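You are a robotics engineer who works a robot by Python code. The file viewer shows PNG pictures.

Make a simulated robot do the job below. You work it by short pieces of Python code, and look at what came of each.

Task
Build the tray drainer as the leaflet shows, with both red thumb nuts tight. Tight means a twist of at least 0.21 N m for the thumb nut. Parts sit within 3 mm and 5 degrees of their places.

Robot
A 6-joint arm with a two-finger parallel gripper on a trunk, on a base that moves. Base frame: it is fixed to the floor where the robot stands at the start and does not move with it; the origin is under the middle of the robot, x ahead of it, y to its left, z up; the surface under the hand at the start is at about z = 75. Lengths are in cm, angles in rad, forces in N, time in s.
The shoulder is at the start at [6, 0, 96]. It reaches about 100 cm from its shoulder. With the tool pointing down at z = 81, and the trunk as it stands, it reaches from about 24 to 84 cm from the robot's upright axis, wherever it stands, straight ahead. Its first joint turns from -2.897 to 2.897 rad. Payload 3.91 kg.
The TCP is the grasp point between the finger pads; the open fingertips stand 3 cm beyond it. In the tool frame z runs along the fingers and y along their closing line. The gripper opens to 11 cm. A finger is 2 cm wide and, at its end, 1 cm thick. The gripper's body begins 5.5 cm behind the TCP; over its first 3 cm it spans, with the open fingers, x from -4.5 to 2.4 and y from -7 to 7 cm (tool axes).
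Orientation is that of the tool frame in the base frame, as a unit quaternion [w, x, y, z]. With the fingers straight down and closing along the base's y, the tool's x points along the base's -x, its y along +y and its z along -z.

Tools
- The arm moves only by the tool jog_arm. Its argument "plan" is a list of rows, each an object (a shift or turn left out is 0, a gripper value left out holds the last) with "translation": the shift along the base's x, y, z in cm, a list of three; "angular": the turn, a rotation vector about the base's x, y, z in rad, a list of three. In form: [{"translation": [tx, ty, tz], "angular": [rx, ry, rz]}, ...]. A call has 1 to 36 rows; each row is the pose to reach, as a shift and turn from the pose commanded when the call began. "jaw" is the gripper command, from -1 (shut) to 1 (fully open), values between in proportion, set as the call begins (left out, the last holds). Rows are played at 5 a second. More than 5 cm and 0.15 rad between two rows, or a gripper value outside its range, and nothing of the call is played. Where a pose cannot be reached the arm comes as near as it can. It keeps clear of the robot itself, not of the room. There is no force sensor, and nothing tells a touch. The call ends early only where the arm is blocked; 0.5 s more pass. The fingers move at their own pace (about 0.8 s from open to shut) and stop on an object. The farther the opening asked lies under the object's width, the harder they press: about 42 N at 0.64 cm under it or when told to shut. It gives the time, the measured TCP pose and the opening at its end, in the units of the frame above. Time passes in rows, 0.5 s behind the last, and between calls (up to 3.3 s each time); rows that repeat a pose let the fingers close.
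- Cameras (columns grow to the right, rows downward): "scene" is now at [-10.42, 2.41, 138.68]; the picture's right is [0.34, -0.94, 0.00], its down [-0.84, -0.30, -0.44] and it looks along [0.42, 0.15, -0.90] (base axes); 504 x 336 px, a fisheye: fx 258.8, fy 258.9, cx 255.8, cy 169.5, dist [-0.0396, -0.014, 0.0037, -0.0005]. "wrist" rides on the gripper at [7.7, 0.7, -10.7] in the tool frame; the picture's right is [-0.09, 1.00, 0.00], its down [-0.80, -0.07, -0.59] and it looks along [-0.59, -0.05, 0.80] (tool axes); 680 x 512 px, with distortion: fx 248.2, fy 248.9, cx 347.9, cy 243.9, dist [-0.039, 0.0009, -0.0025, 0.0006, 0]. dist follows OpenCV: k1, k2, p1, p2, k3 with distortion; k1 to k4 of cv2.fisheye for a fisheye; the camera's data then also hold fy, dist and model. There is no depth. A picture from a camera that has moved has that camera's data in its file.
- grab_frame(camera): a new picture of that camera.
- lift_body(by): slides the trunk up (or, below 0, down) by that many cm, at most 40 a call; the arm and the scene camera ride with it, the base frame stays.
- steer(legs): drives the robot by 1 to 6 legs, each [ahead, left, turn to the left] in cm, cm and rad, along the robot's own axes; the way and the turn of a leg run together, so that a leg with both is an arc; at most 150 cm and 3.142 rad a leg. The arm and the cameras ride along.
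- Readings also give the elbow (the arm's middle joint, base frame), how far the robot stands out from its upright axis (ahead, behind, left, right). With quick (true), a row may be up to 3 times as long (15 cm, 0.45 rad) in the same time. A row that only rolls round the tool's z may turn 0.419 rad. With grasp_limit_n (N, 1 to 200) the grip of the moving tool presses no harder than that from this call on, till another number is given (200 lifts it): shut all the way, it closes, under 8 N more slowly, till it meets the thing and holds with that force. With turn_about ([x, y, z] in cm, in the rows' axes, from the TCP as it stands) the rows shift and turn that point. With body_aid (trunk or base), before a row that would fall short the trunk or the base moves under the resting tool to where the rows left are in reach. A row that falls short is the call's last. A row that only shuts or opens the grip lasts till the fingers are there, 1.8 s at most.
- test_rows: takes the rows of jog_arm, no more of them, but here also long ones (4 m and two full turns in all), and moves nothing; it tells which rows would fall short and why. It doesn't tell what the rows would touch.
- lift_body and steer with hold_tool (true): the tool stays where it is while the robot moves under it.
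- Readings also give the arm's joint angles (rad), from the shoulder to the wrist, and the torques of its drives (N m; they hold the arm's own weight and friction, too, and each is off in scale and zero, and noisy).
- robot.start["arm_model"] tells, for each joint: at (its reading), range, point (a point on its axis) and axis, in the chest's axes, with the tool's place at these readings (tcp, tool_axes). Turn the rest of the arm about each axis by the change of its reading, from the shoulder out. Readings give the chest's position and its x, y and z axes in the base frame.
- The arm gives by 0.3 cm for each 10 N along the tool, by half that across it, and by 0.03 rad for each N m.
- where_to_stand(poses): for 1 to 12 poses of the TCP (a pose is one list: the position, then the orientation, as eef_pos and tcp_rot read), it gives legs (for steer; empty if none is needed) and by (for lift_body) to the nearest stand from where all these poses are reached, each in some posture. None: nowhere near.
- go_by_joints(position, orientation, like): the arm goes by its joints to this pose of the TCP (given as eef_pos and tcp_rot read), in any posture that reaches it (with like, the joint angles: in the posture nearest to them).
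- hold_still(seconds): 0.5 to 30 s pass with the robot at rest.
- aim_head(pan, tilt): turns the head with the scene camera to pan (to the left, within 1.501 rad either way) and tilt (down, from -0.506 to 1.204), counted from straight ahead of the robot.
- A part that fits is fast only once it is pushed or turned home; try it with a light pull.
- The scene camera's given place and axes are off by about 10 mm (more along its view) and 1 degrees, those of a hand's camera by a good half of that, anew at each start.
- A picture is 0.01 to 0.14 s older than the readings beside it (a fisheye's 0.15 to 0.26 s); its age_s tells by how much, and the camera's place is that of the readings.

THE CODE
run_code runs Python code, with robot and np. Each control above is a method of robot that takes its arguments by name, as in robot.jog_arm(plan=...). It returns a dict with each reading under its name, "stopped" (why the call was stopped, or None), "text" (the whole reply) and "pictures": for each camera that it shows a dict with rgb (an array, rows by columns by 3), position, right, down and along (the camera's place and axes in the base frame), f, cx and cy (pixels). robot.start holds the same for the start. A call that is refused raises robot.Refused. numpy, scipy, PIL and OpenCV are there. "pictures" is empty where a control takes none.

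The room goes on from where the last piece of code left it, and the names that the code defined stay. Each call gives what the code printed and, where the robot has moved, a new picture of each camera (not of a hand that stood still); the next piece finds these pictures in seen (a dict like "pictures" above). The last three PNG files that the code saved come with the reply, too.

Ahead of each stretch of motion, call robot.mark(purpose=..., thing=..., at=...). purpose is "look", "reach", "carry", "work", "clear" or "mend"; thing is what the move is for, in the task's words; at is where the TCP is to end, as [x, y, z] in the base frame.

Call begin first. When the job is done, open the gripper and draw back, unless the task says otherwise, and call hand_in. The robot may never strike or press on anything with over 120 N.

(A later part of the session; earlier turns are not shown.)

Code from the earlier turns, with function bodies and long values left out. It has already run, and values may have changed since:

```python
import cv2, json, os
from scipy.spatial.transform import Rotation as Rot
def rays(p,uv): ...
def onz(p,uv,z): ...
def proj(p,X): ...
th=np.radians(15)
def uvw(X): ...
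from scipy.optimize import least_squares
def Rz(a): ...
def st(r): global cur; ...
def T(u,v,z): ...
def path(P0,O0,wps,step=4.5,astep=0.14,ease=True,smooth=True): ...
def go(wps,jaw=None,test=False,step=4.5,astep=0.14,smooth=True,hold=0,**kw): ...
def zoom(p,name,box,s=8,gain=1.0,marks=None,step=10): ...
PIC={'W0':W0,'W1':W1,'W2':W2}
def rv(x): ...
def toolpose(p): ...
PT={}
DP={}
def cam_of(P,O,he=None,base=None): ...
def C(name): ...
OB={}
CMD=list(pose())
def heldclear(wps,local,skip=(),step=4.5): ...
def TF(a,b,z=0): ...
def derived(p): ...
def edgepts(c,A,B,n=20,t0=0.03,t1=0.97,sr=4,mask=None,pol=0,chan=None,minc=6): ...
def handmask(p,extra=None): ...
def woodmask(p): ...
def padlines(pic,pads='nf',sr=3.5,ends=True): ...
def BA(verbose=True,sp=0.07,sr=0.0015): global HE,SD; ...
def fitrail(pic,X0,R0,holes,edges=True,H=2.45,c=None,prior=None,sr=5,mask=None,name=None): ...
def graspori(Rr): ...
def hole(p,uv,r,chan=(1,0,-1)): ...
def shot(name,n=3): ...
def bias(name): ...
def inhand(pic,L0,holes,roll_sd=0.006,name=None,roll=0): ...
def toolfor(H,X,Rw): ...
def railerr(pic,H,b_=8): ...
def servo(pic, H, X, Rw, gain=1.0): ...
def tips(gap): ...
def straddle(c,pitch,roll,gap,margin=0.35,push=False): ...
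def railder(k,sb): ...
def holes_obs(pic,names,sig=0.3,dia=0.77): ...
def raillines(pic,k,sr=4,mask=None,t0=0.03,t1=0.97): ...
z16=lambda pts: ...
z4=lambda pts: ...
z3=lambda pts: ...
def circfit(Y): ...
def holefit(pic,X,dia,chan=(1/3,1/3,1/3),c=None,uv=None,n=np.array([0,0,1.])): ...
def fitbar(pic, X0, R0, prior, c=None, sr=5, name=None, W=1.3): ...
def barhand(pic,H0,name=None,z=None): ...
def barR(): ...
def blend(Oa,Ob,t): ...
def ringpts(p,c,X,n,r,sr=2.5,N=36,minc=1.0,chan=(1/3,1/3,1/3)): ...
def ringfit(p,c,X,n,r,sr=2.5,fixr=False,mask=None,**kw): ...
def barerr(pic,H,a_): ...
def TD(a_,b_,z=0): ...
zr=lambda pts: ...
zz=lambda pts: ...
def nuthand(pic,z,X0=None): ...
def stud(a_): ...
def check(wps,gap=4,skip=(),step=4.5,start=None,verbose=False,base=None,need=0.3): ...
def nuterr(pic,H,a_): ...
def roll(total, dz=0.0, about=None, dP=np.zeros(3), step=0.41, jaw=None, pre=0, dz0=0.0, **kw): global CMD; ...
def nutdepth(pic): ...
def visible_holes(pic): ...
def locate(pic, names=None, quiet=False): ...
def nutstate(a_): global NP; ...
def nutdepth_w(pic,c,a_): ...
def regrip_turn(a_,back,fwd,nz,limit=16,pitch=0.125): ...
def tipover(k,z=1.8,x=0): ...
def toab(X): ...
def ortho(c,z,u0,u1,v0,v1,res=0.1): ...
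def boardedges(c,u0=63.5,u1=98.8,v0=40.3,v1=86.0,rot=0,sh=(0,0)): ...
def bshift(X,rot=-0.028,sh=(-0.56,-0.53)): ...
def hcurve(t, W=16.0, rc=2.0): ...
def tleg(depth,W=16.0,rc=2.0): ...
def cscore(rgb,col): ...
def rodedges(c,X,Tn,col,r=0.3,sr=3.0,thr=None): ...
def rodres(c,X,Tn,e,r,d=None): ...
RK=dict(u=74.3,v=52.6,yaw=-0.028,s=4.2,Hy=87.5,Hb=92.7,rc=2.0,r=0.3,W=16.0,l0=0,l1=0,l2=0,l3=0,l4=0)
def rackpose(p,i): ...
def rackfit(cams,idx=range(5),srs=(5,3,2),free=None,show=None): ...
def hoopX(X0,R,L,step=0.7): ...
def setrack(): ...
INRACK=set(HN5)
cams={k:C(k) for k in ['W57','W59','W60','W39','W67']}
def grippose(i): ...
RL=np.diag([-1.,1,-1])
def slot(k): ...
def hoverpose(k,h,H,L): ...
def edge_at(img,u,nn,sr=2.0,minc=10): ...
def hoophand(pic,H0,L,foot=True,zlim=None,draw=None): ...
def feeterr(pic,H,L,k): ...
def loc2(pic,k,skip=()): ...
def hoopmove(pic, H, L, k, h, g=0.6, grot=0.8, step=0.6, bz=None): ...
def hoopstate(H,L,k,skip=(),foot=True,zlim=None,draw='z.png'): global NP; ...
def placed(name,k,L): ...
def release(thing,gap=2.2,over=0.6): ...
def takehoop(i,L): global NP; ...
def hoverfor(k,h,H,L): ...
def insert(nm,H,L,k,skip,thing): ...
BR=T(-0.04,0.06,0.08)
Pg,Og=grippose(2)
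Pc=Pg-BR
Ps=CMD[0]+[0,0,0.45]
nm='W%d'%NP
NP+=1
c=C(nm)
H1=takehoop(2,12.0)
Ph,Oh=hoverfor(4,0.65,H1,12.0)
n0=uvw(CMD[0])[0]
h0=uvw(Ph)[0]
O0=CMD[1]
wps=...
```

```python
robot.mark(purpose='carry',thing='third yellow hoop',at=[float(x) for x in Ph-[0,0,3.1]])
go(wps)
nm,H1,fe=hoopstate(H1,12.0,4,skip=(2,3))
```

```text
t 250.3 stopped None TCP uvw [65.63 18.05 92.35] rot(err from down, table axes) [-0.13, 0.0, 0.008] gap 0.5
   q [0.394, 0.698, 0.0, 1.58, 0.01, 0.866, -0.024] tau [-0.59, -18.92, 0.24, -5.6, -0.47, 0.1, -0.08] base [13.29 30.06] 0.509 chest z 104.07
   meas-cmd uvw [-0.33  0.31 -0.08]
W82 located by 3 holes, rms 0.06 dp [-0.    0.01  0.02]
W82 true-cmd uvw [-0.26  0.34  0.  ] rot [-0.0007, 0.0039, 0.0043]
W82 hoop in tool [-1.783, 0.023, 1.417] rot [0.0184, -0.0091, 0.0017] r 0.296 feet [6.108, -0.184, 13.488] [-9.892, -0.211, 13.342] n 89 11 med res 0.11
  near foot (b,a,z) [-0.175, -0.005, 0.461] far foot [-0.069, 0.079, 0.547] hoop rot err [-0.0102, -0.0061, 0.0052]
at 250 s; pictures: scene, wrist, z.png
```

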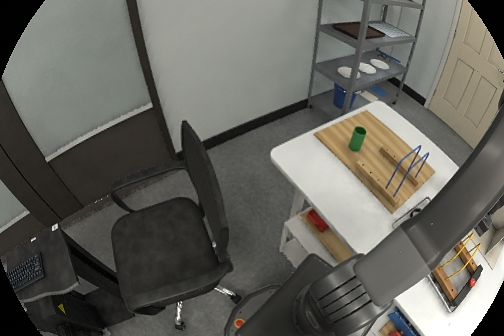

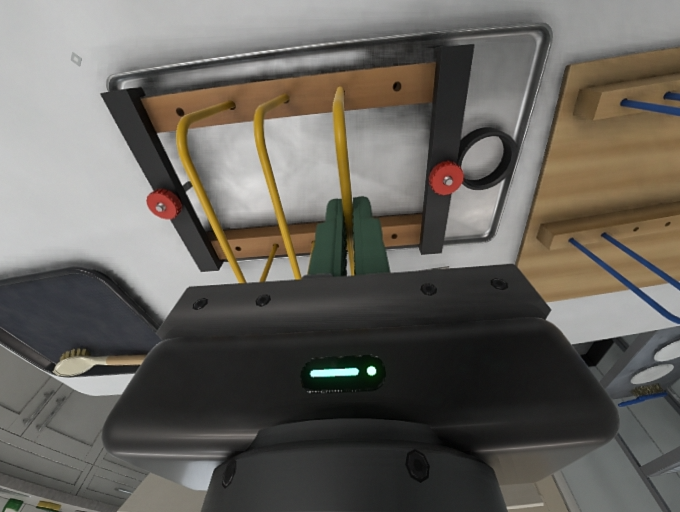

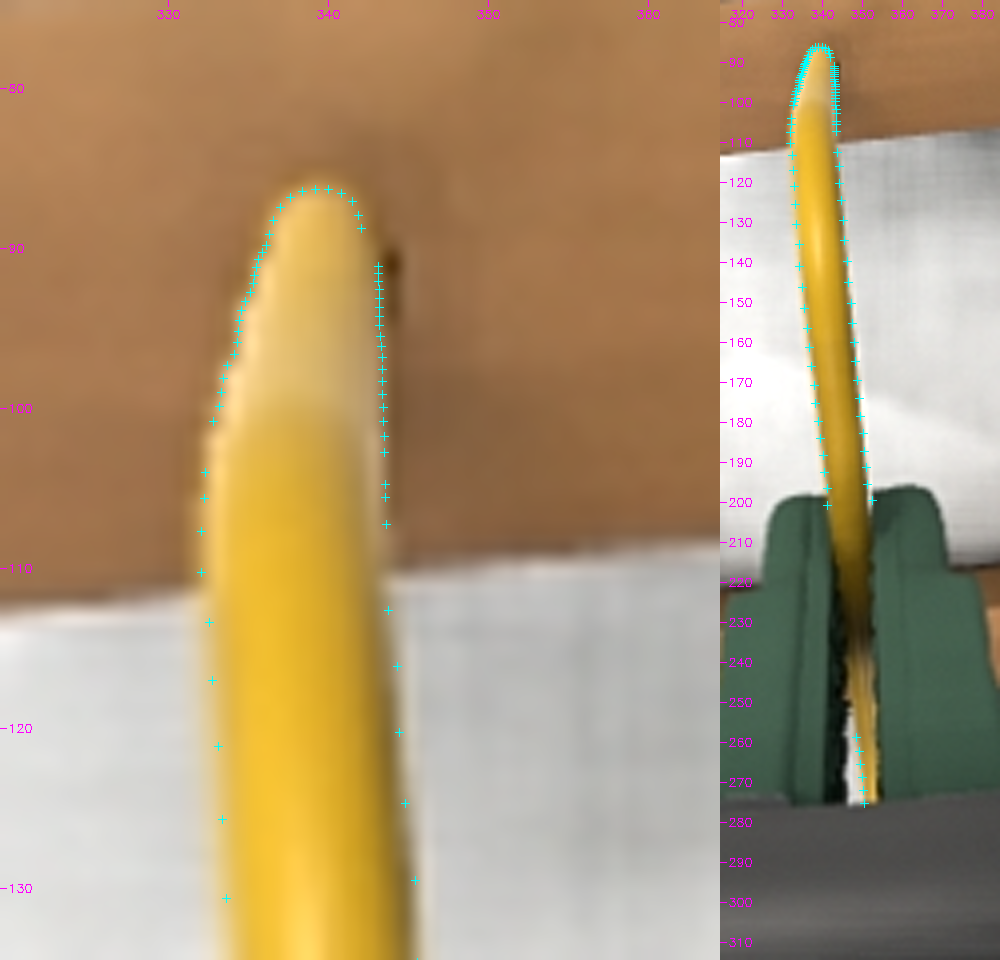

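```python
BTY=T(-0.11,0.18,0.12)
def hoopmove(pic,H,L,k,h,g=0.6,grot=0.8,step=0.6,rev=0.5):
    # bring the middle of the feet to h over the holes; the arm's offset is expected to fall back half way to its usual value
    c=C(pic); X,R,_=slot(k); Fm=H[0]+H[1]@np.array([0,0,-L]); F=c['P']+c['O']@Fm; P0,O0=PIC[pic]['cmd']
    dr=grot*Rot.from_matrix(R@(c['O']@H[1]).T).as_rotvec(); d=X+[0,0,h]-F-rev*(BTY-(c['P']-P0)); d[:2]*=0.9
    O=rv(dr)@O0; P=P0+O0@Fm+d-O@Fm
    return go([(P,O,step)])
nm,H2,fe=insert(nm,H1,12.0,4,(2,3),'third yellow hoop')
```

```text
t 251.5 stopped None TCP uvw [65.91 17.9  91.33] rot(err from down, table axes) [-0.138, -0.001, 0.016] gap 0.5
   q [0.401, 0.721, 0.0, 1.578, 0.021, 0.843, -0.03] tau [-0.81, -18.86, -0.15, -4.88, -0.49, 0.0, -0.1] base [13.29 30.06] 0.509 chest z 104.07
   meas-cmd uvw [-0.12  0.21  0.06]
W83 located by 3 holes, rms 0.03 dp [-0.02  0.04 -0.01]
W83 true-cmd uvw [-0.19  0.24  0.03] rot [0.001, -0.0013, -0.0016]
W83 hoop in tool [-1.765, 0.021, 1.415] rot [0.0156, -0.0043, 0.0021] r 0.293 feet [6.184, -0.15, 13.448] [-9.815, -0.182, 13.38] n 84 0 med res 0.09
  near foot (b,a,z) [-0.066, 0.058, -0.641] far foot [0.04, -0.0, -0.602] hoop rot err [0.0, -0.0032, -0.0037]
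t 252.8 stopped None TCP uvw [65.76 17.81 89.56] rot(err from down, table axes) [-0.138, 0.003, 0.017] gap 0.5
   q [0.405, 0.757, 0.0, 1.583, 0.024, 0.806, -0.037] tau [-0.69, -11.01, -0.2, -1.48, 0.14, 0.14, -0.11] base [13.29 30.06] 0.509 chest z 104.16
   meas-cmd uvw [-0.21  0.09  0.66]
W84 located by 4 holes, rms 0.06 dp [ 0.    0.08 -0.03]
W84 true-cmd uvw [-0.16  0.14  0.59] rot [0.0027, -0.0001, -0.0016]
W84 hoop in tool [-1.76, 0.019, 1.416] rot [0.0162, -0.0062, 0.0026] r 0.294 feet [6.165, -0.155, 13.464] [-9.834, -0.196, 13.364] n 76 0 med res 0.09
  near foot (b,a,z) [-0.117, -0.005, -2.439] far foot [-0.011, -0.056, -2.429] hoop rot err [0.0018, -0.0013, -0.0032]
at 253 s; pictures: scene, wrist, z.png
```

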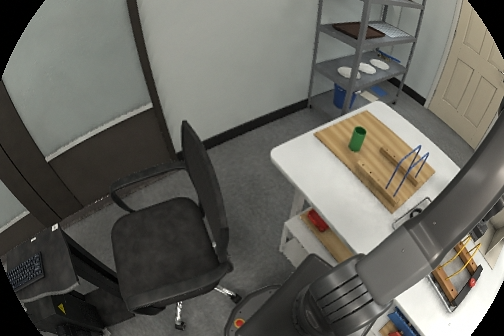

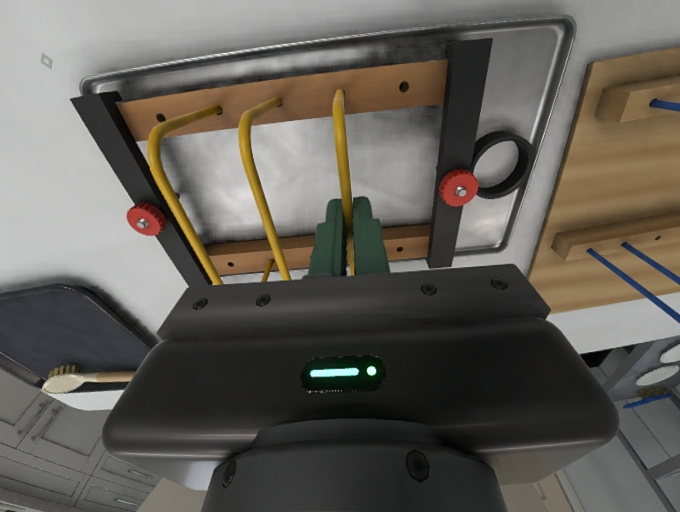

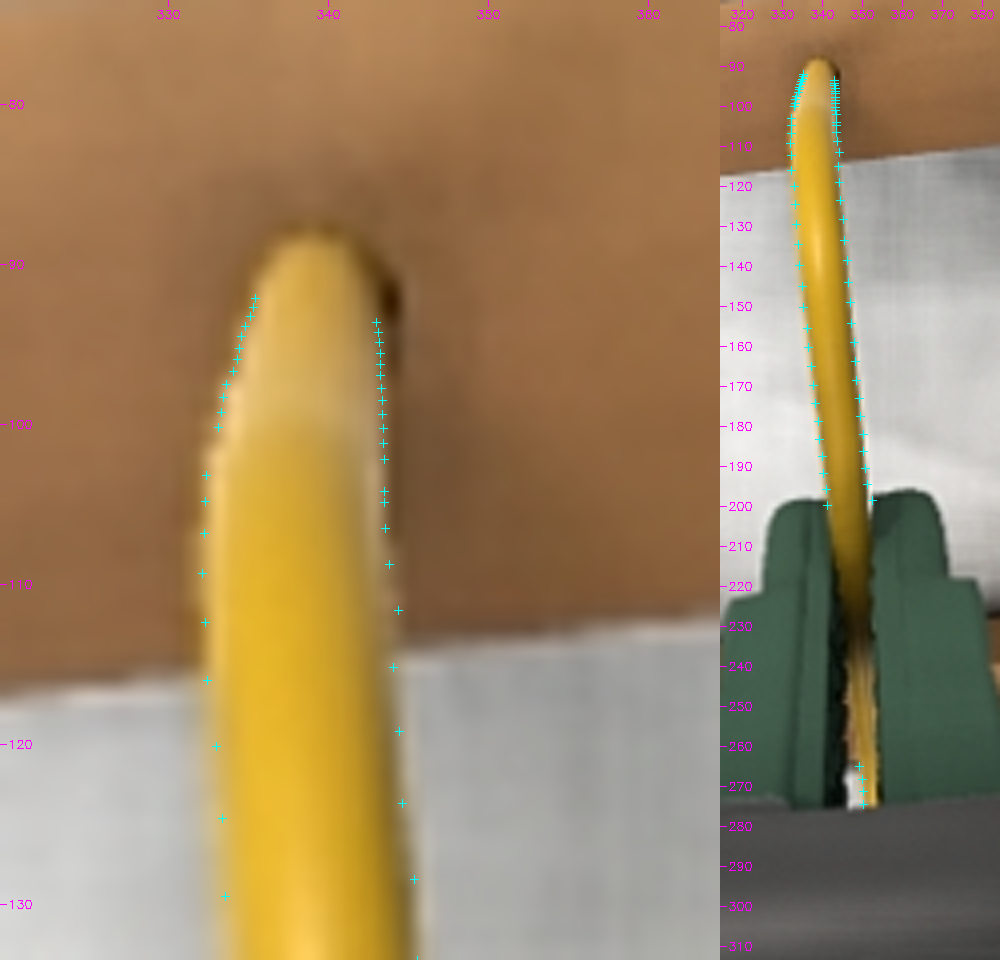

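```python
placed('P4',4,12.0); BR=T(-0.06,0.12,0.1)
cams2={k:C(k) for k in ['W57','W59','W39','W67','W68','W75','W80']}
E=rackfit(cams2,idx=[0,1],srs=(3,2),free=['u','v','yaw','Hb','l0','l1','r']); setrack()
Pg,Og=grippose(0); Pc=Pg-BR; g0=uvw(Pc)[0]; O0=CMD[1]; Ps=CMD[0]+[0,0,0.45]; n0=uvw(Ps)[0]; print(g0,uvw(rackpose(RK,0)[0]))
wps=[(Ps+[0,0,4.8],O0,3.0),(T(67.6,26,98.3),blend(O0,Og,0.3)),(T(70.8,38.5,100.2),blend(O0,Og,0.8)),(Pc+T(-0.05,0.15,4.8),Og,2.8),(Pc+T(0,0.2,2.4),Og,2.4),(Pc,Og,2.2)]
check(wps,gap=3.0,skip=('P4',),start=[Ps,O0],need=0.3)
for P,O in path(Ps,O0,wps)[-7:]: print(uvw(P)[0].round(2),end=' ')
release('third yellow hoop',gap=3.0,over=0.45)
robot.mark(purpose='reach',thing='first blue hoop',at=[float(x) for x in Pg])
go(wps)
nm='W%d'%NP; NP+=1; shot(nm); c=C(nm); b,_=bias(nm); print('err uvw',uvw(c['P']-Pg))
zoom(PIC[nm],'z.png',(250,60,550,290),4,gain=1.2,marks=np.vstack([proj(c,OB[k][0]) for k in INRACK]));
```

```text
{'u': (74.357, 0.006), 'v': (52.63, 0.019), 'yaw': (-0.042, 0.001), 'Hb': (92.959, 0.01), 'l0': (-0.043, 0.002), 'l1': (-0.03, 0.002), 'r': (0.271, 0.002)}
[('W57', 'B1', 71, 0.2), ('W57', 'B2', 54, 0.08), ('W59', 'B1', 58, 0.15), ('W59', 'B2', 50, 0.14), ('W39', 'B1', 62, 0.2), ('W39', 'B2', 63, 0.1), ('W67', 'B1', 121, 0.17), ('W67', 'B2', 97, 0.19), ('W68', 'B1', 73, 0.36), ('W68', 'B2', 74, 0.27), ('W75', 'B1', 93, 0.47), ('W75', 'B2', 50, 0.5), ('W80', 'B1', 54, 0.42), ('W80', 'B2', 29, 0.47)]
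[72.26 44.19 94.16] [[74.03 44.89 92.94]]
13 rows; ik err 0.00 min elbow 1.32 q end [-0.11  0.78  0.    1.36 -0.    1.    0.4 ] worst (0.4, 'B1', 'fing') at [72.26 44.19 94.16]
[ 70.18  36.07 100.07] [ 71.01  39.36 100.18] [71.77 42.48 99.81] [72.2  44.29 99.08] [72.25 44.38 97.12] [72.27 44.3  95.03] [72.26 44.19 94.16] t 253.5 stopped None TCP uvw [65.76 17.91 89.41] rot(err from down, table axes) [-0.14, 0.003, 0.017] gap 2.96
   q [0.403, 0.756, 0.0, 1.587, 0.024, 0.805, -0.035] tau [-0.42, -18.7, -0.05, -4.47, -0.34, 0.01, -0.12] base [13.29 30.06] 0.509 chest z 104.05
   meas-cmd uvw [-0.21  0.2   0.06]
t 256.7 stopped None TCP uvw [72.19 44.5  94.31] rot(err from down, table axes) [-0.045, 0.006, 0.003] gap 2.96
   q [-0.112, 0.77, 0.0, 1.365, 0.007, 1.009, 0.4] tau [-0.74, -20.33, -0.29, -6.33, -0.52, 0.04, -0.06] base [13.29 30.06] 0.509 chest z 104.03
   meas-cmd uvw [-0.08  0.32  0.15]
W85 true-cmd uvw [-0.1   0.25  0.2 ] rot [0.0039, 0.0058, -0.0035]
err uvw [[-0.04  0.13  0.1 ]]
at 257 s; pictures: scene, wrist, z.png
```

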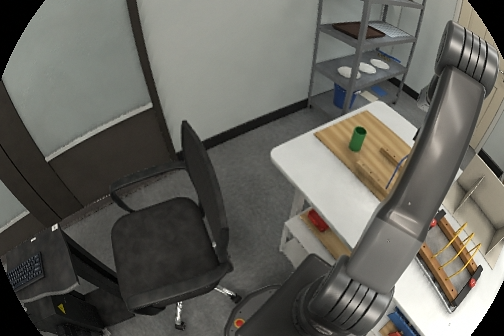

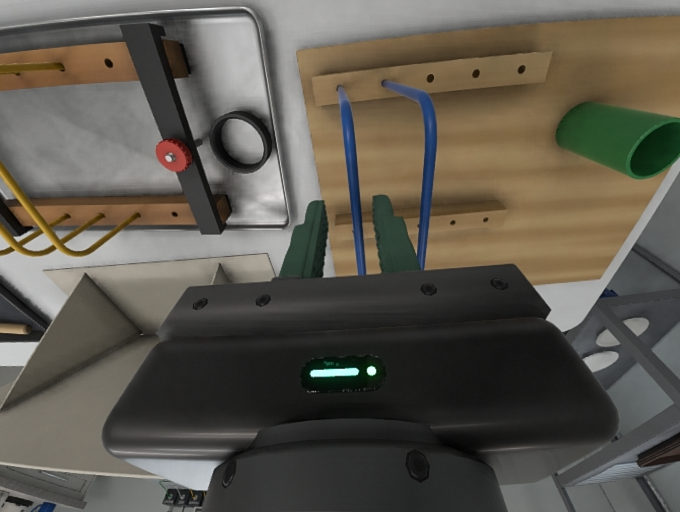

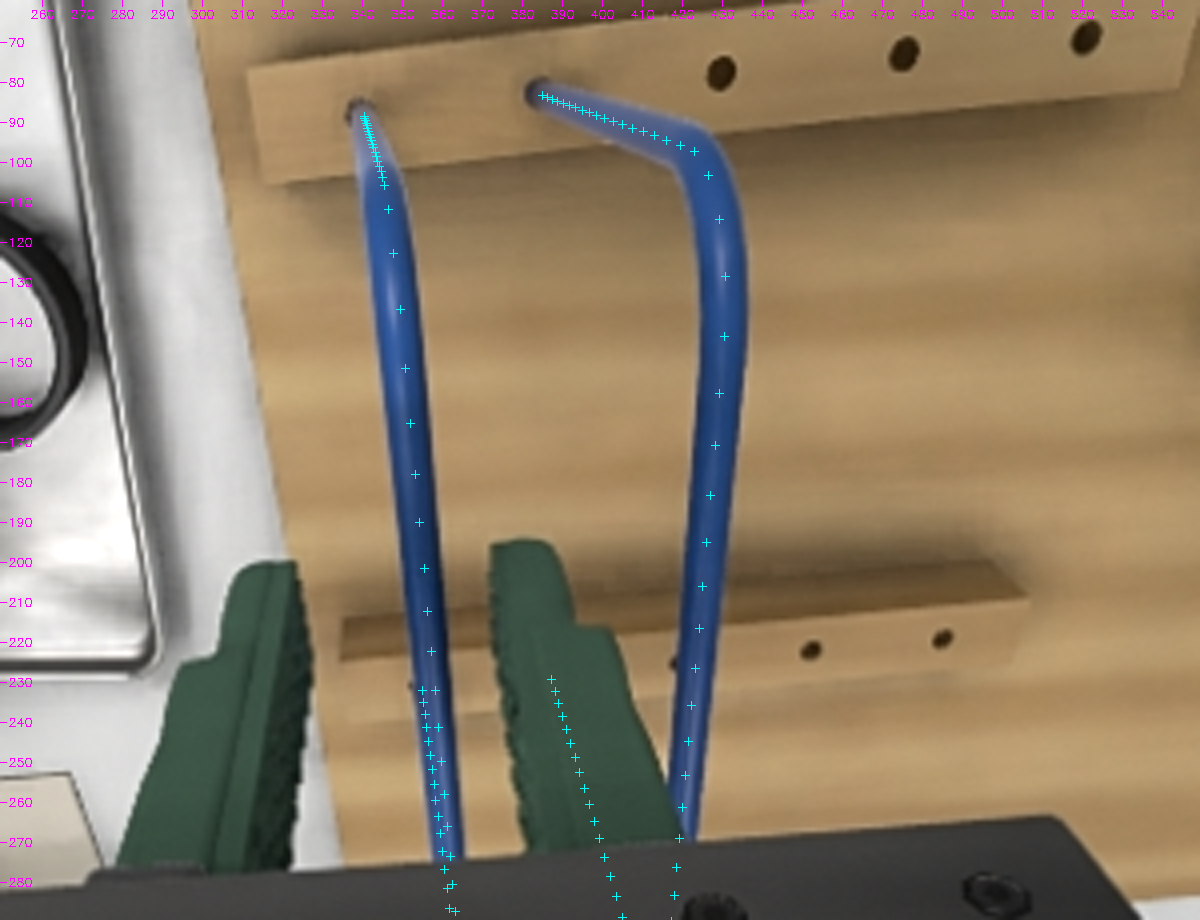

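```python
H1=takehoop(0,17.0)
assert 0.35<cur['finger_gap']<0.65
BT=T(-0.1,0.2,0.1)
Ph,Oh=hoverfor(1,0.7,H1,17.0); n0=uvw(CMD[0])[0]; h0=uvw(Ph)[0]; O0=CMD[1]; print(h0)
wps=[(CMD[0]+[0,0,4.4],O0,1.6),(T(n0[0]-0.9,40.5,104),blend(O0,Oh,0.1),3.5),(T(68.5,29,108.8),blend(O0,Oh,0.45)),(T(66,15,110),blend(O0,Oh,0.8)),(T(h0[0]+0.45,h0[1]+3.3,109.6),blend(O0,Oh,0.95),3.5),(Ph+TD(0.0,0,8.8),Oh,3),(Ph+[0,0,1.5],Oh,3.2),(Ph,Oh,1.5)]
check(wps,gap=0.6,need=1.0); heldclear(wps,hoopX(H1[0],H1[1],17.0),skip=('rack',),step=4.5)
```

```text
t 258.4 stopped None TCP uvw [72.17 44.49 94.34] rot(err from down, table axes) [-0.039, 0.002, 0.0] gap 0.47
   q [-0.113, 0.77, 0.0, 1.365, 0.002, 1.007, 0.398] tau [0.38, -18.93, -0.23, -5.91, -0.51, -0.37, -0.16] base [13.29 30.06] 0.509 chest z 104.03
   meas-cmd uvw [-0.09  0.3   0.18]
W86 hoop in tool [-1.836, 0.017, 1.45] rot [0.0167, 0.0072, 0.0024] r 0.283 feet [6.286, -0.248, 18.39] [-9.714, -0.287, 18.504] n 96 0 med res 0.10
[63.88  2.84 97.54]
20 rows; ik err 0.00 min elbow 1.27 q end [ 0.7   0.7   0.    1.38  0.02  1.05 -0.33] worst (2.7, 'B2', 'fing') at [72.26 44.19 94.7 ]
held: [(4.3, 'B2'), (4.3, 'B2'), (4.3, 'B2'), (5.0, 'B2'), (7.3, 'B2'), (10.2, 'B2'), (10.8, 'bar2'), (10.6, 'bar2'), (8.2, 'P4'), (4.7, 'P4'), (3.3, 'P4'), (3.5, 'P3'), (3.9, 'P2'), (3.3, 'P2'), (4.2, 'P2'), (5.0, 'P2'), (4.9, 'P2'), (3.4, 'rail2'), (1.8, 'rail2'), (1.5, 'rail2')]
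at 258 s; pictures: scene, wrist, z2.png
```

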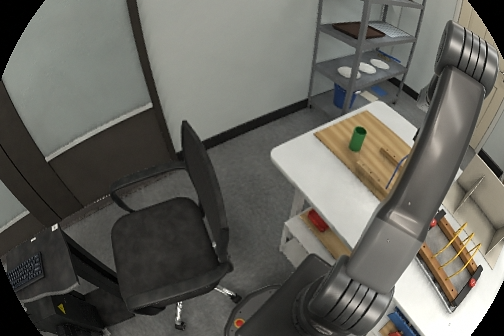

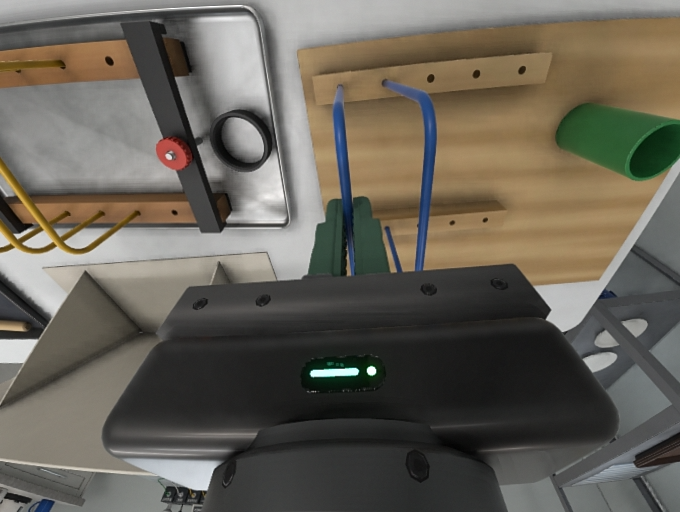

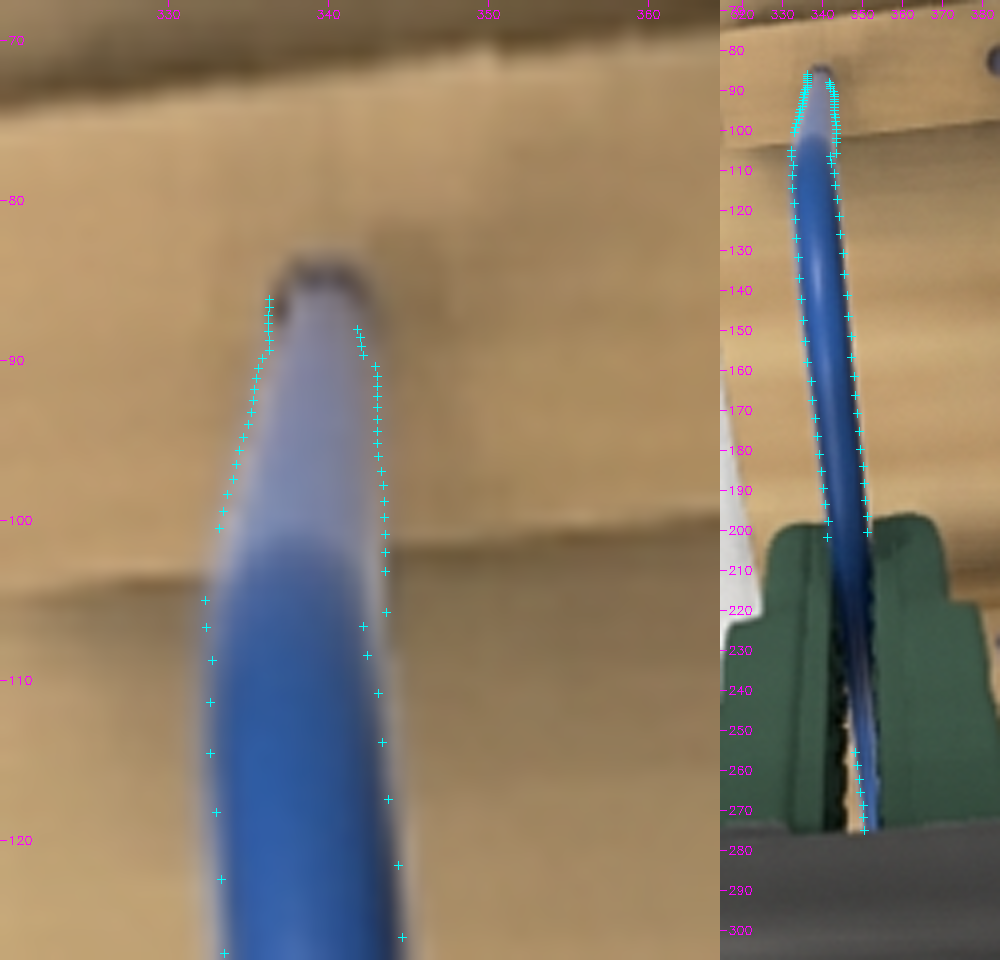

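```python
def abz(a_,b_,z): X=TF(a_,b_); X[2]=z; return X
ZR=PT['r2h3'][2]; ZB=79.67
LM={'r2far':[(-12.5,-6.65),(12.5,-6.65),ZR,1],'r1near':[(-12.5,6.65),(12.5,6.65),ZR,1],'r1far':[(-12.5,9.25),(12.5,9.25),ZR,1],'r2near':[(-12.5,-9.25),(12.5,-9.25),ZR,1],'b1out':[(-15.76,-10),(-15.76,10),ZB,0],'b2out':[(15.76,-10),(15.76,10),ZB,0]}
def fmask(pic):
    im=PIC[pic]['rgb']; m=((cscore(im,'Y')>0.5)|(cscore(im,'B')>0.12)|((im[...,0].astype(int)-im[...,1]>60)&(im[...,1]<70))).astype(np.uint8)
    cv2.fillPoly(m,[np.array([(300,190),(395,190),(420,262),(530,255),(680,400),(680,512),(0,512),(0,420),(180,278),(275,272)],np.int32)],1)
    return cv2.dilate(m,np.ones((9,9),np.uint8))
acc={k:[] for k in LM}
for pic in ['W70','W71','W72','W73','W77','W78','W83','W84']:
    c=C(pic); m=fmask(pic); o=[]
    for k,(A,B,z,j) in LM.items():
        e=edgepts(c,abz(*A,z),abz(*B,z),n=40,sr=2.0,mask=m)
        if len(e)<6: continue
        Y=toab(onz(c,e,z)); s=least_squares(lambda x: x[0]+x[1]*Y[:,1-j]-Y[:,j],[np.median(Y[:,j]),0],loss='cauchy',f_scale=0.02); acc[k].append(s.x); o.append((k,len(e),round(s.x[0],3),round(s.x[1],4)))
    print(pic,o)
```

```text
W70 [('r1near', 17, np.float64(6.435), np.float64(-0.0017)), ('r1far', 15, np.float64(9.443), np.float64(0.0016)), ('b1out', 9, np.float64(-16.021), np.float64(0.013)), ('b2out', 29, np.float64(15.817), np.float64(-0.0009))]
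W71 [('r1near', 16, np.float64(6.438), np.float64(-0.0017)), ('r1far', 15, np.float64(9.457), np.float64(-0.0016)), ('b1out', 12, np.float64(-15.967), np.float64(-0.0015)), ('b2out', 29, np.float64(15.817), np.float64(-0.0019))]
W72 [('r1near', 17, np.float64(6.45), np.float64(-0.0016)), ('r1far', 15, np.float64(9.435), np.float64(0.0022)), ('b1out', 34, np.float64(-15.917), np.float64(-0.0029)), ('b2out', 29, np.float64(15.825), np.float64(-0.0011))]
W73 [('r1near', 17, np.float64(6.454), np.float64(-0.0015)), ('r1far', 15, np.float64(9.386), np.float64(0.0037)), ('b1out', 30, np.float64(-15.791), np.float64(-0.0013)), ('b2out', 29, np.float64(15.833), np.float64(-0.0023))]
W77 [('r1near', 12, np.float64(6.441), np.float64(-0.0011)), ('r1far', 10, np.float64(9.459), np.float64(-0.0001)), ('b1out', 33, np.float64(-15.727), np.float64(0.0042)), ('b2out', 29, np.float64(15.821), np.float64(-0.0009))]
W78 [('r1near', 12, np.float64(6.449), np.float64(-0.0013)), ('r1far', 10, np.float64(9.439), np.float64(0.0007)), ('b1out', 32, np.float64(-15.739), np.float64(0.0045)), ('b2out', 29, np.float64(15.821), np.float64(-0.0014))]
W83 [('r1near', 10, np.float64(6.453), np.float64(-0.0019)), ('r1far', 7, np.float64(9.408), np.float64(-0.0025)), ('b1out', 33, np.float64(-15.733), np.float64(0.0022)), ('b2out', 31, np.float64(15.804), np.float64(-0.0005))]
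W84 [('r1near', 11, np.float64(6.446), np.float64(-0.0027)), ('b1out', 27, np.float64(-15.736), np.float64(0.0029)), ('b2out', 28, np.float64(15.807), np.float64(-0.0012))]
at 258 s; pictures: none, as the robot has not moved
```

```python
LM={'r2far':[(-12.5,-6.45),(12.5,-6.45),ZR,1],'r1near':[(-12.5,6.45),(12.5,6.45),ZR,1],'r2near':[(-12.5,-9.45),(12.5,-9.45),ZR,1],'b2out':[(15.82,-10),(15.82,10),ZB,0],'b1out':[(-15.74,-10),(-15.74,10),ZB,0]}
acc={k:[] for k in LM}
for pic in ['W70','W71','W72','W73','W77','W78','W83','W84']:
    c=C(pic); m=fmask(pic)
    for k,(A,B,z,j) in LM.items():
        if k=='b1out' and pic<'W77': continue
        e=edgepts(c,abz(*A,z),abz(*B,z),n=40,sr=2.0,mask=m)
        if len(e)<6: continue
        Y=toab(onz(c,e,z)); s=least_squares(lambda x: x[0]+x[1]*Y[:,1-j]-Y[:,j],[np.median(Y[:,j]),0],loss='cauchy',f_scale=0.02); acc[k].append(s.x)
LL={}
for k,(A,B,z,j) in LM.items():
    a=np.array(acc[k]); print(k,len(a),np.median(a,0).round(4).tolist(),a.std(0).round(4).tolist()); x=np.median(a,0); ends=[]
    for Pq in (A,B): p=list(Pq); p[j]=x[0]+x[1]*p[1-j]; ends.append(abz(*p,z))
    LL[k]=ends
del LL['b1out']
def loc2(pic,k,skip=()):
    names=[n_ for n_ in visible_holes(pic) if int(n_[-1])!=k and int(n_[-1]) not in skip and 1<=int(n_[-1])<=5]; p=PIC[pic]; P,O=toolpose(p); DP.pop(pic,None); m=fmask(pic)
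    for it in range(2):
        c=C(pic); ob=[]
        for n_ in names:
            try:
                uv,d,_=holefit(pic,PT[n_],0.77,(1,0,-1),c=c)
                if abs(d-0.78)<0.1 and not m[int(uv[1]),int(uv[0])]: ob.append((n_,uv))
            except Exception as e: pass
        ln=[(A,B,edgepts(c,A,B,n=24,sr=2.0,mask=m)) for A,B in LL.values()]; ln=[l for l in ln if len(l[2])>3]
        def f(x):
            c=cam_of(P+x[:3],rv(x[3:])@O); out=[((proj(c,[PT[n_] for n_,_ in ob])-np.array([u for _,u in ob]))/0.2).ravel() if ob else []]
            for A,B,e in ln:
                n=np.cross(A-c['position'],B-c['position']); out.append(248*(rays(c,e)@n)/np.linalg.norm(n)/0.5)
            return np.concatenate(out+[x[:3]/0.08,x[3:]/0.0018])
        s=least_squares(f,np.zeros(6),loss='soft_l1'); DP[pic]=s.x
    print(pic,'located by',[n_ for n_,_ in ob],[len(l[2]) for l in ln],'med res %.2f'%np.median(np.abs(s.fun[:-6])),'dp',s.x[:3].round(2),s.x[3:].round(4).tolist()); return C(pic)
old=DP['W84'].copy(); loc2('W84',4,(2,3)); print(old.round(4).tolist())
c=C('W86'); print('pitch from the stand',Rot.from_matrix(c['O'].T@Rz(th+RK['yaw'])@RL.T).as_rotvec().round(4).tolist())
H1=(H1[0],rv(np.array([0.0167,0.001,0.0024]))@RL)
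Ph,Oh=hoverfor(1,0.7,H1,17.0); h0=uvw(Ph)[0]
wps=wps[:4]+[(T(h0[0]+0.45,h0[1]+3.3,109.6),blend(O0,Oh,0.95),3.5),(Ph+TD(0.0,0,8.8),Oh,3),(Ph+[0,0,1.5],Oh,3.2),(Ph,Oh,1.5)]
check(wps,gap=0.6,need=1.0); heldclear(wps,hoopX(H1[0],H1[1],17.0),skip=('rack',),step=4.5)
robot.mark(purpose='carry',thing='first blue hoop',at=[float(x) for x in Ph-[0,0,3.1]])
go(wps)
nm,H1,fe=hoopstate(H1,17.0,1,skip=(2,3,4))
```

```text
r2far 8 [-6.442, -0.0001] [0.0032, 0.0003]
r1near 8 [6.4459, -0.0016] [0.0087, 0.001]
r2near 8 [-9.4528, -0.0007] [0.0065, 0.0003]
b2out 8 [15.8191, -0.0011] [0.0086, 0.0006]
b1out 4 [-15.7345, 0.0036] [0.0044, 0.0009]
W84 located by [] [16, 6, 24, 16] med res 0.11 dp [-0.01  0.07 -0.01] [0.0006, 0.0003, 0.0002]
[0.0007, 0.0751, -0.0296, 0.0005, 0.0005, 0.0004]
pitch from the stand [0.0008, -0.0024, 0.0033]
20 rows; ik err 0.00 min elbow 1.26 q end [ 0.7   0.7   0.    1.38  0.02  1.06 -0.33] worst (2.7, 'B2', 'fing') at [72.26 44.19 94.7 ]
held: [(4.3, 'B2'), (4.3, 'B2'), (4.3, 'B2'), (5.0, 'B2'), (7.3, 'B2'), (10.2, 'B2'), (10.7, 'bar2'), (10.5, 'bar2'), (8.2, 'P4'), (4.6, 'P4'), (3.3, 'P4'), (3.4, 'P3'), (3.9, 'P2'), (3.3, 'P2'), (4.2, 'P2'), (5.0, 'P2'), (4.9, 'P2'), (3.4, 'rail2'), (1.8, 'rail2'), (1.5, 'rail2')]
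t 263.6 stopped None TCP uvw [63.7   2.98 97.79] rot(err from down, table axes) [-0.126, -0.002, 0.012] gap 0.47
   q [0.693, 0.689, 0.0, 1.395, 0.012, 1.059, -0.325] tau [-0.3, -19.04, 0.07, -6.26, -0.5, 0.07, -0.1] base [13.29 30.06] 0.509 chest z 104.0
   meas-cmd uvw [-0.18  0.15  0.24]
W87 located by [] [16, 9, 24, 18] med res 0.13 dp [ 0.02  0.02 -0.06] [0.0, 0.0003, -0.0009]
W87 true-cmd uvw [-0.12  0.26  0.18] rot [-0.0016, 0.0035, 0.0062]
W87 hoop in tool [-1.808, 0.017, 1.459] rot [0.0088, -0.0078, 0.0029] r 0.287 feet [6.061, -0.11, 18.52] [-9.939, -0.156, 18.395] n 110 9 med res 0.18
  near foot (b,a,z) [0.027, 0.069, 0.716] far foot [0.132, 0.176, 0.831] hoop rot err [0.0037, -0.0078, 0.0067]
at 264 s; pictures: scene, wrist, z.png
```

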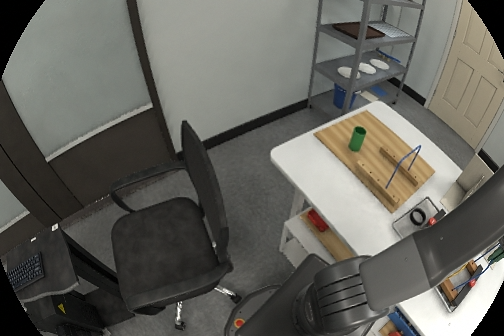

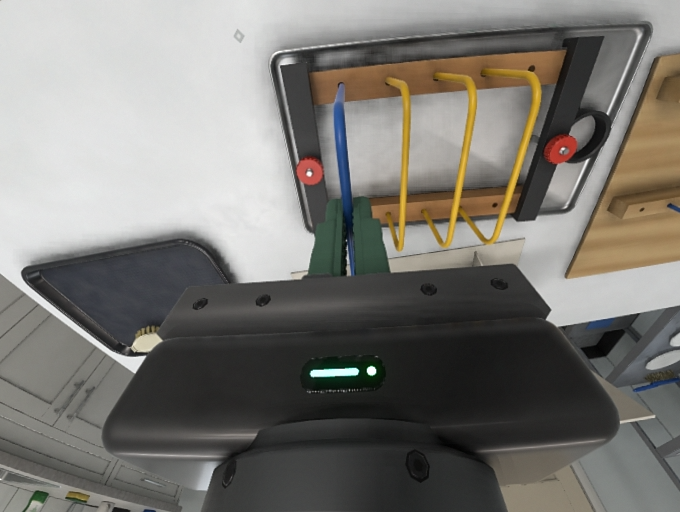

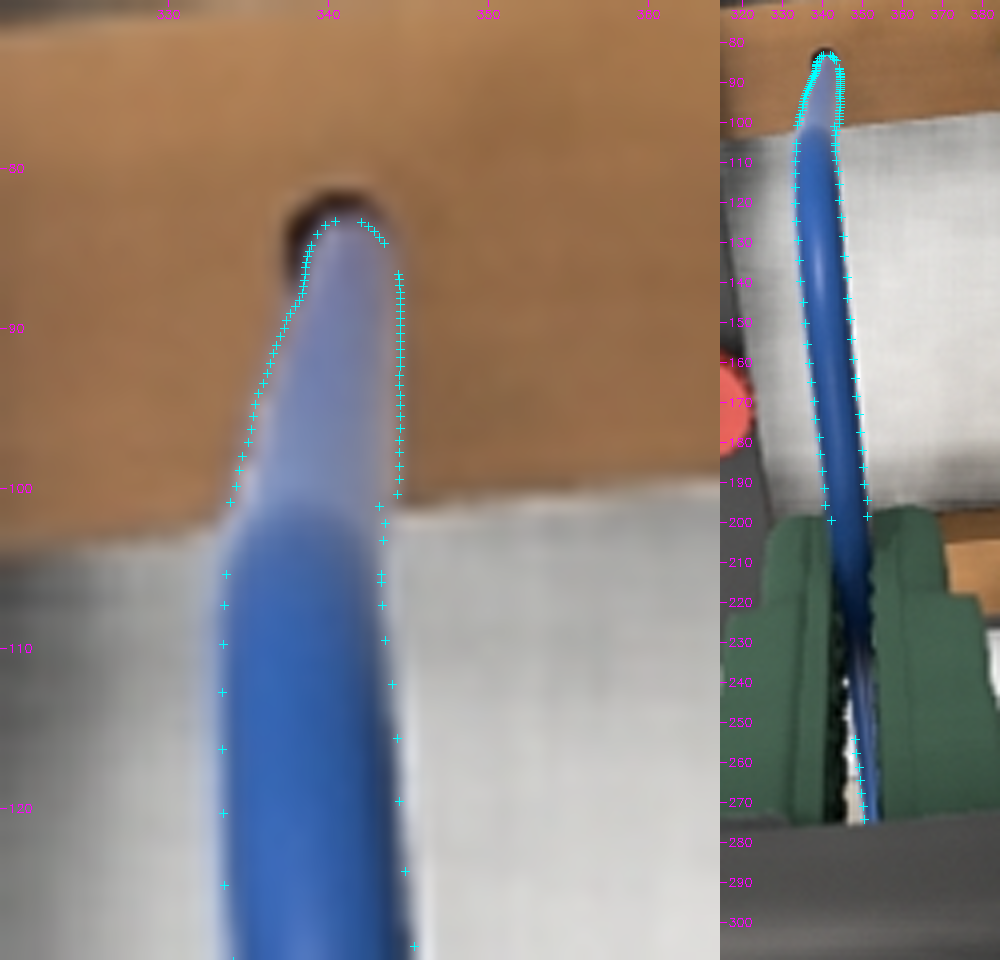

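```python
def fmask(pic):
    im=PIC[pic]['rgb']; m=(((cscore(im,'Y')>0.5)&(im[...,1]>90))|(cscore(im,'B')>0.12)|((im[...,0].astype(int)-im[...,1]>60)&(im[...,1]<70))).astype(np.uint8)
    cv2.fillPoly(m,[np.array([(300,190),(395,190),(420,262),(530,255),(680,400),(680,512),(0,512),(0,420),(180,278),(275,272)],np.int32)],1)
    return cv2.dilate(m,np.ones((9,9),np.uint8))
loc2(nm,1,(2,3,4)); H1=(H1[0],rv(np.array([0,0.002,0]))@H1[1]); fe=feeterr(nm,H1,17.0,1)
nm,H2,fe=insert(nm,H1,17.0,1,(2,3,4),'first blue hoop')
```

```text
W87 located by [] [16, 9, 24, 18] med res 0.13 dp [ 0.02  0.02 -0.06] [0.0, 0.0003, -0.0009]
  near foot (b,a,z) [-0.007, 0.068, 0.732] far foot [0.098, 0.176, 0.814] hoop rot err [0.0036, -0.0058, 0.0067]
t 264.6 stopped None TCP uvw [63.79  2.81 96.34] rot(err from down, table axes) [-0.136, -0.001, 0.014] gap 0.47
   q [0.696, 0.712, 0.0, 1.403, 0.014, 1.031, -0.321] tau [-0.96, -20.1, 0.23, -6.32, -0.64, 0.0, -0.04] base [13.29 30.06] 0.509 chest z 104.0
   meas-cmd uvw [-0.1   0.    0.13]
W88 located by [] [16, 11, 24, 18] med res 0.10 dp [-0.02  0.01 -0.04] [-0.0001, 0.0004, -0.0003]
W88 true-cmd uvw [-0.14  0.12  0.14] rot [0.0019, 0.0023, 0.0001]
W88 hoop in tool [-1.794, 0.015, 1.456] rot [0.006, -0.0003, 0.0037] r 0.282 feet [6.2, -0.058, 18.458] [-9.8, -0.117, 18.453] n 106 0 med res 0.14
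  near foot (b,a,z) [-0.156, 0.033, -0.586] far foot [-0.051, -0.023, -0.626] hoop rot err [0.0082, 0.0018, -0.0035]
t 265.9 stopped None TCP uvw [63.75  2.77 94.59] rot(err from down, table axes) [-0.136, -0.0, 0.012] gap 0.47
   q [0.698, 0.742, 0.0, 1.414, 0.014, 0.99, -0.323] tau [-0.37, -13.75, 0.06, -3.21, 0.08, -0.19, -0.19] base [13.29 30.06] 0.509 chest z 104.21
   meas-cmd uvw [-0.15 -0.06  0.7 ]
W89 located by [] [15, 10, 24, 18] med res 0.11 dp [-0.    0.07  0.02] [0.001, -0.0, 0.0004]
W89 true-cmd uvw [-0.16  0.04  0.67] rot [0.0025, 0.0004, -0.0004]
W89 hoop in tool [-1.828, 0.016, 1.456] rot [0.0049, -0.001, 0.0036] r 0.283 feet [6.154, -0.037, 18.465] [-9.846, -0.095, 18.448] n 99 0 med res 0.12
  near foot (b,a,z) [-0.094, -0.006, -2.399] far foot [0.012, -0.057, -2.417] hoop rot err [0.0086, 0.0004, -0.0032]
at 266 s; pictures: scene, wrist, z.png
```

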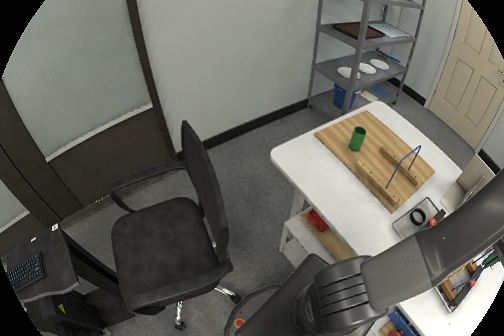

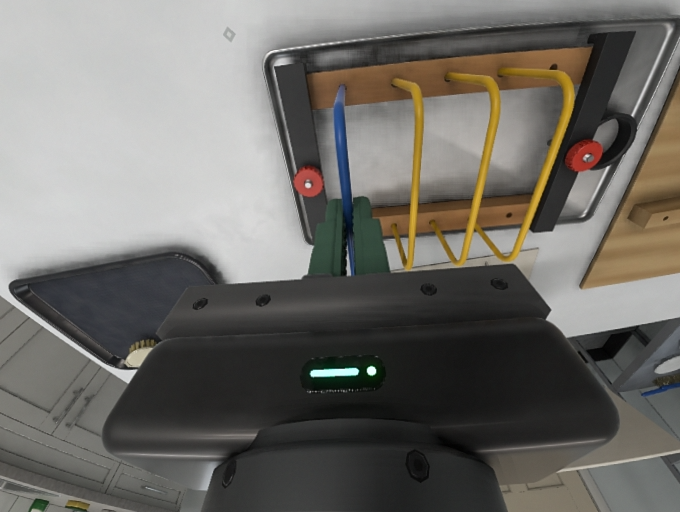

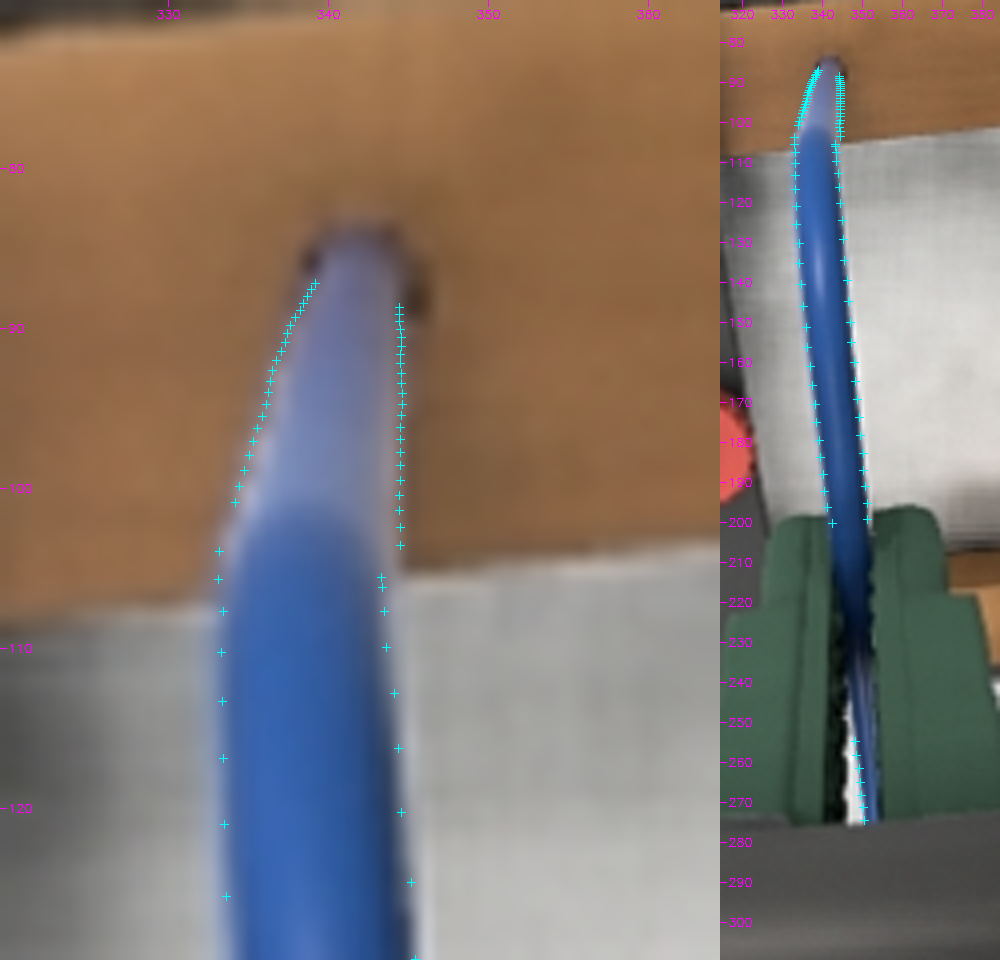

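```python
placed('P1',1,17.0); BR=T(-0.08,0.18,0.14)
Pg,Og=grippose(1); Pc=Pg-BR; g0=uvw(Pc)[0]; O0=CMD[1]; Ps=CMD[0]+[0,0,0.5]; n0=uvw(Ps)[0]; print(g0,uvw(rackpose(RK,1)[0]))
wps=[(Ps+[0,0,4.8],O0,3.0),(T(65.3,11,101),blend(O0,Og,0.2)),(T(70.8,40.5,101),blend(O0,Og,0.8)),(Pc+T(-0.05,0.1,4.8),Og,2.8),(Pc+T(0,0.2,2.4),Og,2.4),(Pc,Og,2.2)]
check(wps,gap=3.0,skip=('P1',),start=[Ps,O0],need=0.3)
release('first blue hoop',gap=3.0,over=0.5)
robot.mark(purpose='reach',thing='second blue hoop',at=[float(x) for x in Pg])
go(wps)
nm='W%d'%NP; NP+=1; shot(nm); c=C(nm); b,_=bias(nm); er=uvw(c['P']-Pg)[0]; print('err uvw',er)
zoom(PIC[nm],'z.png',(250,60,550,290),4,gain=1.2,marks=np.vstack([proj(c,OB[k][0]) for k in INRACK]));
if np.abs(er).max()<0.25:
    H1=takehoop(1,17.0)
    H1=(H1[0],rv(np.array([0.008,-0.003,0.003]))@RL); BT=T(-0.12,0.2,0.12)
    Ph,Oh=hoverfor(5,0.7,H1,17.0); Oh=Rz(-0.003)@Oh; n0=uvw(CMD[0])[0]; h0=uvw(Ph)[0]; O0=CMD[1]; print(h0)
    wps=[(CMD[0]+[0,0,4.4],O0,1.6),(T(n0[0]-0.9,44.5,102),blend(O0,Oh,0.15),3.5),(T(68.8,33,103.5),blend(O0,Oh,0.6)),(T(h0[0]+0.4,h0[1]+2.4,102.5),blend(O0,Oh,0.95),3.5),(Ph+[0,0,1.8],Oh,2.5),(Ph,Oh,1.5)]
    check(wps,gap=0.6,need=1.0); heldclear(wps,hoopX(H1[0],H1[1],17.0),skip=('rack',),step=4.5)
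```

```text
[72.46 48.33 94.12] [[74.2  48.9  92.95]]
19 rows; ik err 0.00 min elbow 1.28 q end [-0.18  0.81  0.    1.32 -0.    1.02  0.47] worst (0.6, 'B2', 'fing') at [72.46 48.33 94.12]
t 266.6 stopped None TCP uvw [63.75  2.77 94.45] rot(err from down, table axes) [-0.136, -0.001, 0.014] gap 2.96
   q [0.698, 0.742, 0.0, 1.414, 0.016, 0.991, -0.323] tau [-0.53, -20.06, -0.21, -5.33, -0.57, -0.02, -0.01] base [13.29 30.06] 0.509 chest z 104.04
   meas-cmd uvw [-0.15 -0.07  0.06]
t 271.8 stopped None TCP uvw [72.51 48.34 94.17] rot(err from down, table axes) [-0.045, -0.002, 0.002] gap 2.96
   q [-0.178, 0.792, 0.0, 1.326, 0.002, 1.018, 0.468] tau [-0.34, -20.73, -0.11, -5.68, -0.5, -0.06, -0.04] base [13.29 30.06] 0.509 chest z 104.01
   meas-cmd uvw [0.05 0.01 0.05]
W90 true-cmd uvw [-0.    0.01  0.07] rot [0.0018, -0.0017, -0.0023]
err uvw [ 0.08 -0.17 -0.07]
t 272.9 stopped None TCP uvw [72.55 48.31 94.2 ] rot(err from down, table axes) [-0.043, -0.0, 0.002] gap 0.45
   q [-0.178, 0.792, 0.0, 1.325, 0.002, 1.021, 0.464] tau [-0.28, -21.13, -0.3, -5.86, -0.5, 0.11, -0.05] base [13.29 30.06] 0.509 chest z 104.01
   meas-cmd uvw [ 0.08 -0.02  0.08]
W91 hoop in tool [-1.684, 0.019, 1.34] rot [-0.0033, 0.0007, 0.0001] r 0.283 feet [6.328, 0.075, 18.334] [-9.672, 0.074, 18.346] n 98 0 med res 0.11
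[66.76 22.64 97.43]
14 rows; ik err 0.00 min elbow 1.28 q end [0.3  0.62 0.   1.54 0.01 0.99 0.08] worst (6.7, 'P4', 'fing') at [66.76 22.64 97.43]
held: [(19.3, 'rail2'), (19.3, 'rail2'), (19.3, 'rail2'), (18.8, 'rail2'), (16.3, 'bar2'), (13.1, 'bar2'), (9.4, 'bar2'), (6.7, 'bar2'), (5.3, 'bar2'), (4.8, 'bar2'), (4.3, 'bar2'), (3.0, 'rail2'), (1.8, 'rail2'), (1.5, 'rail2')]
at 273 s; pictures: scene, wrist, z.png, z2.png
```

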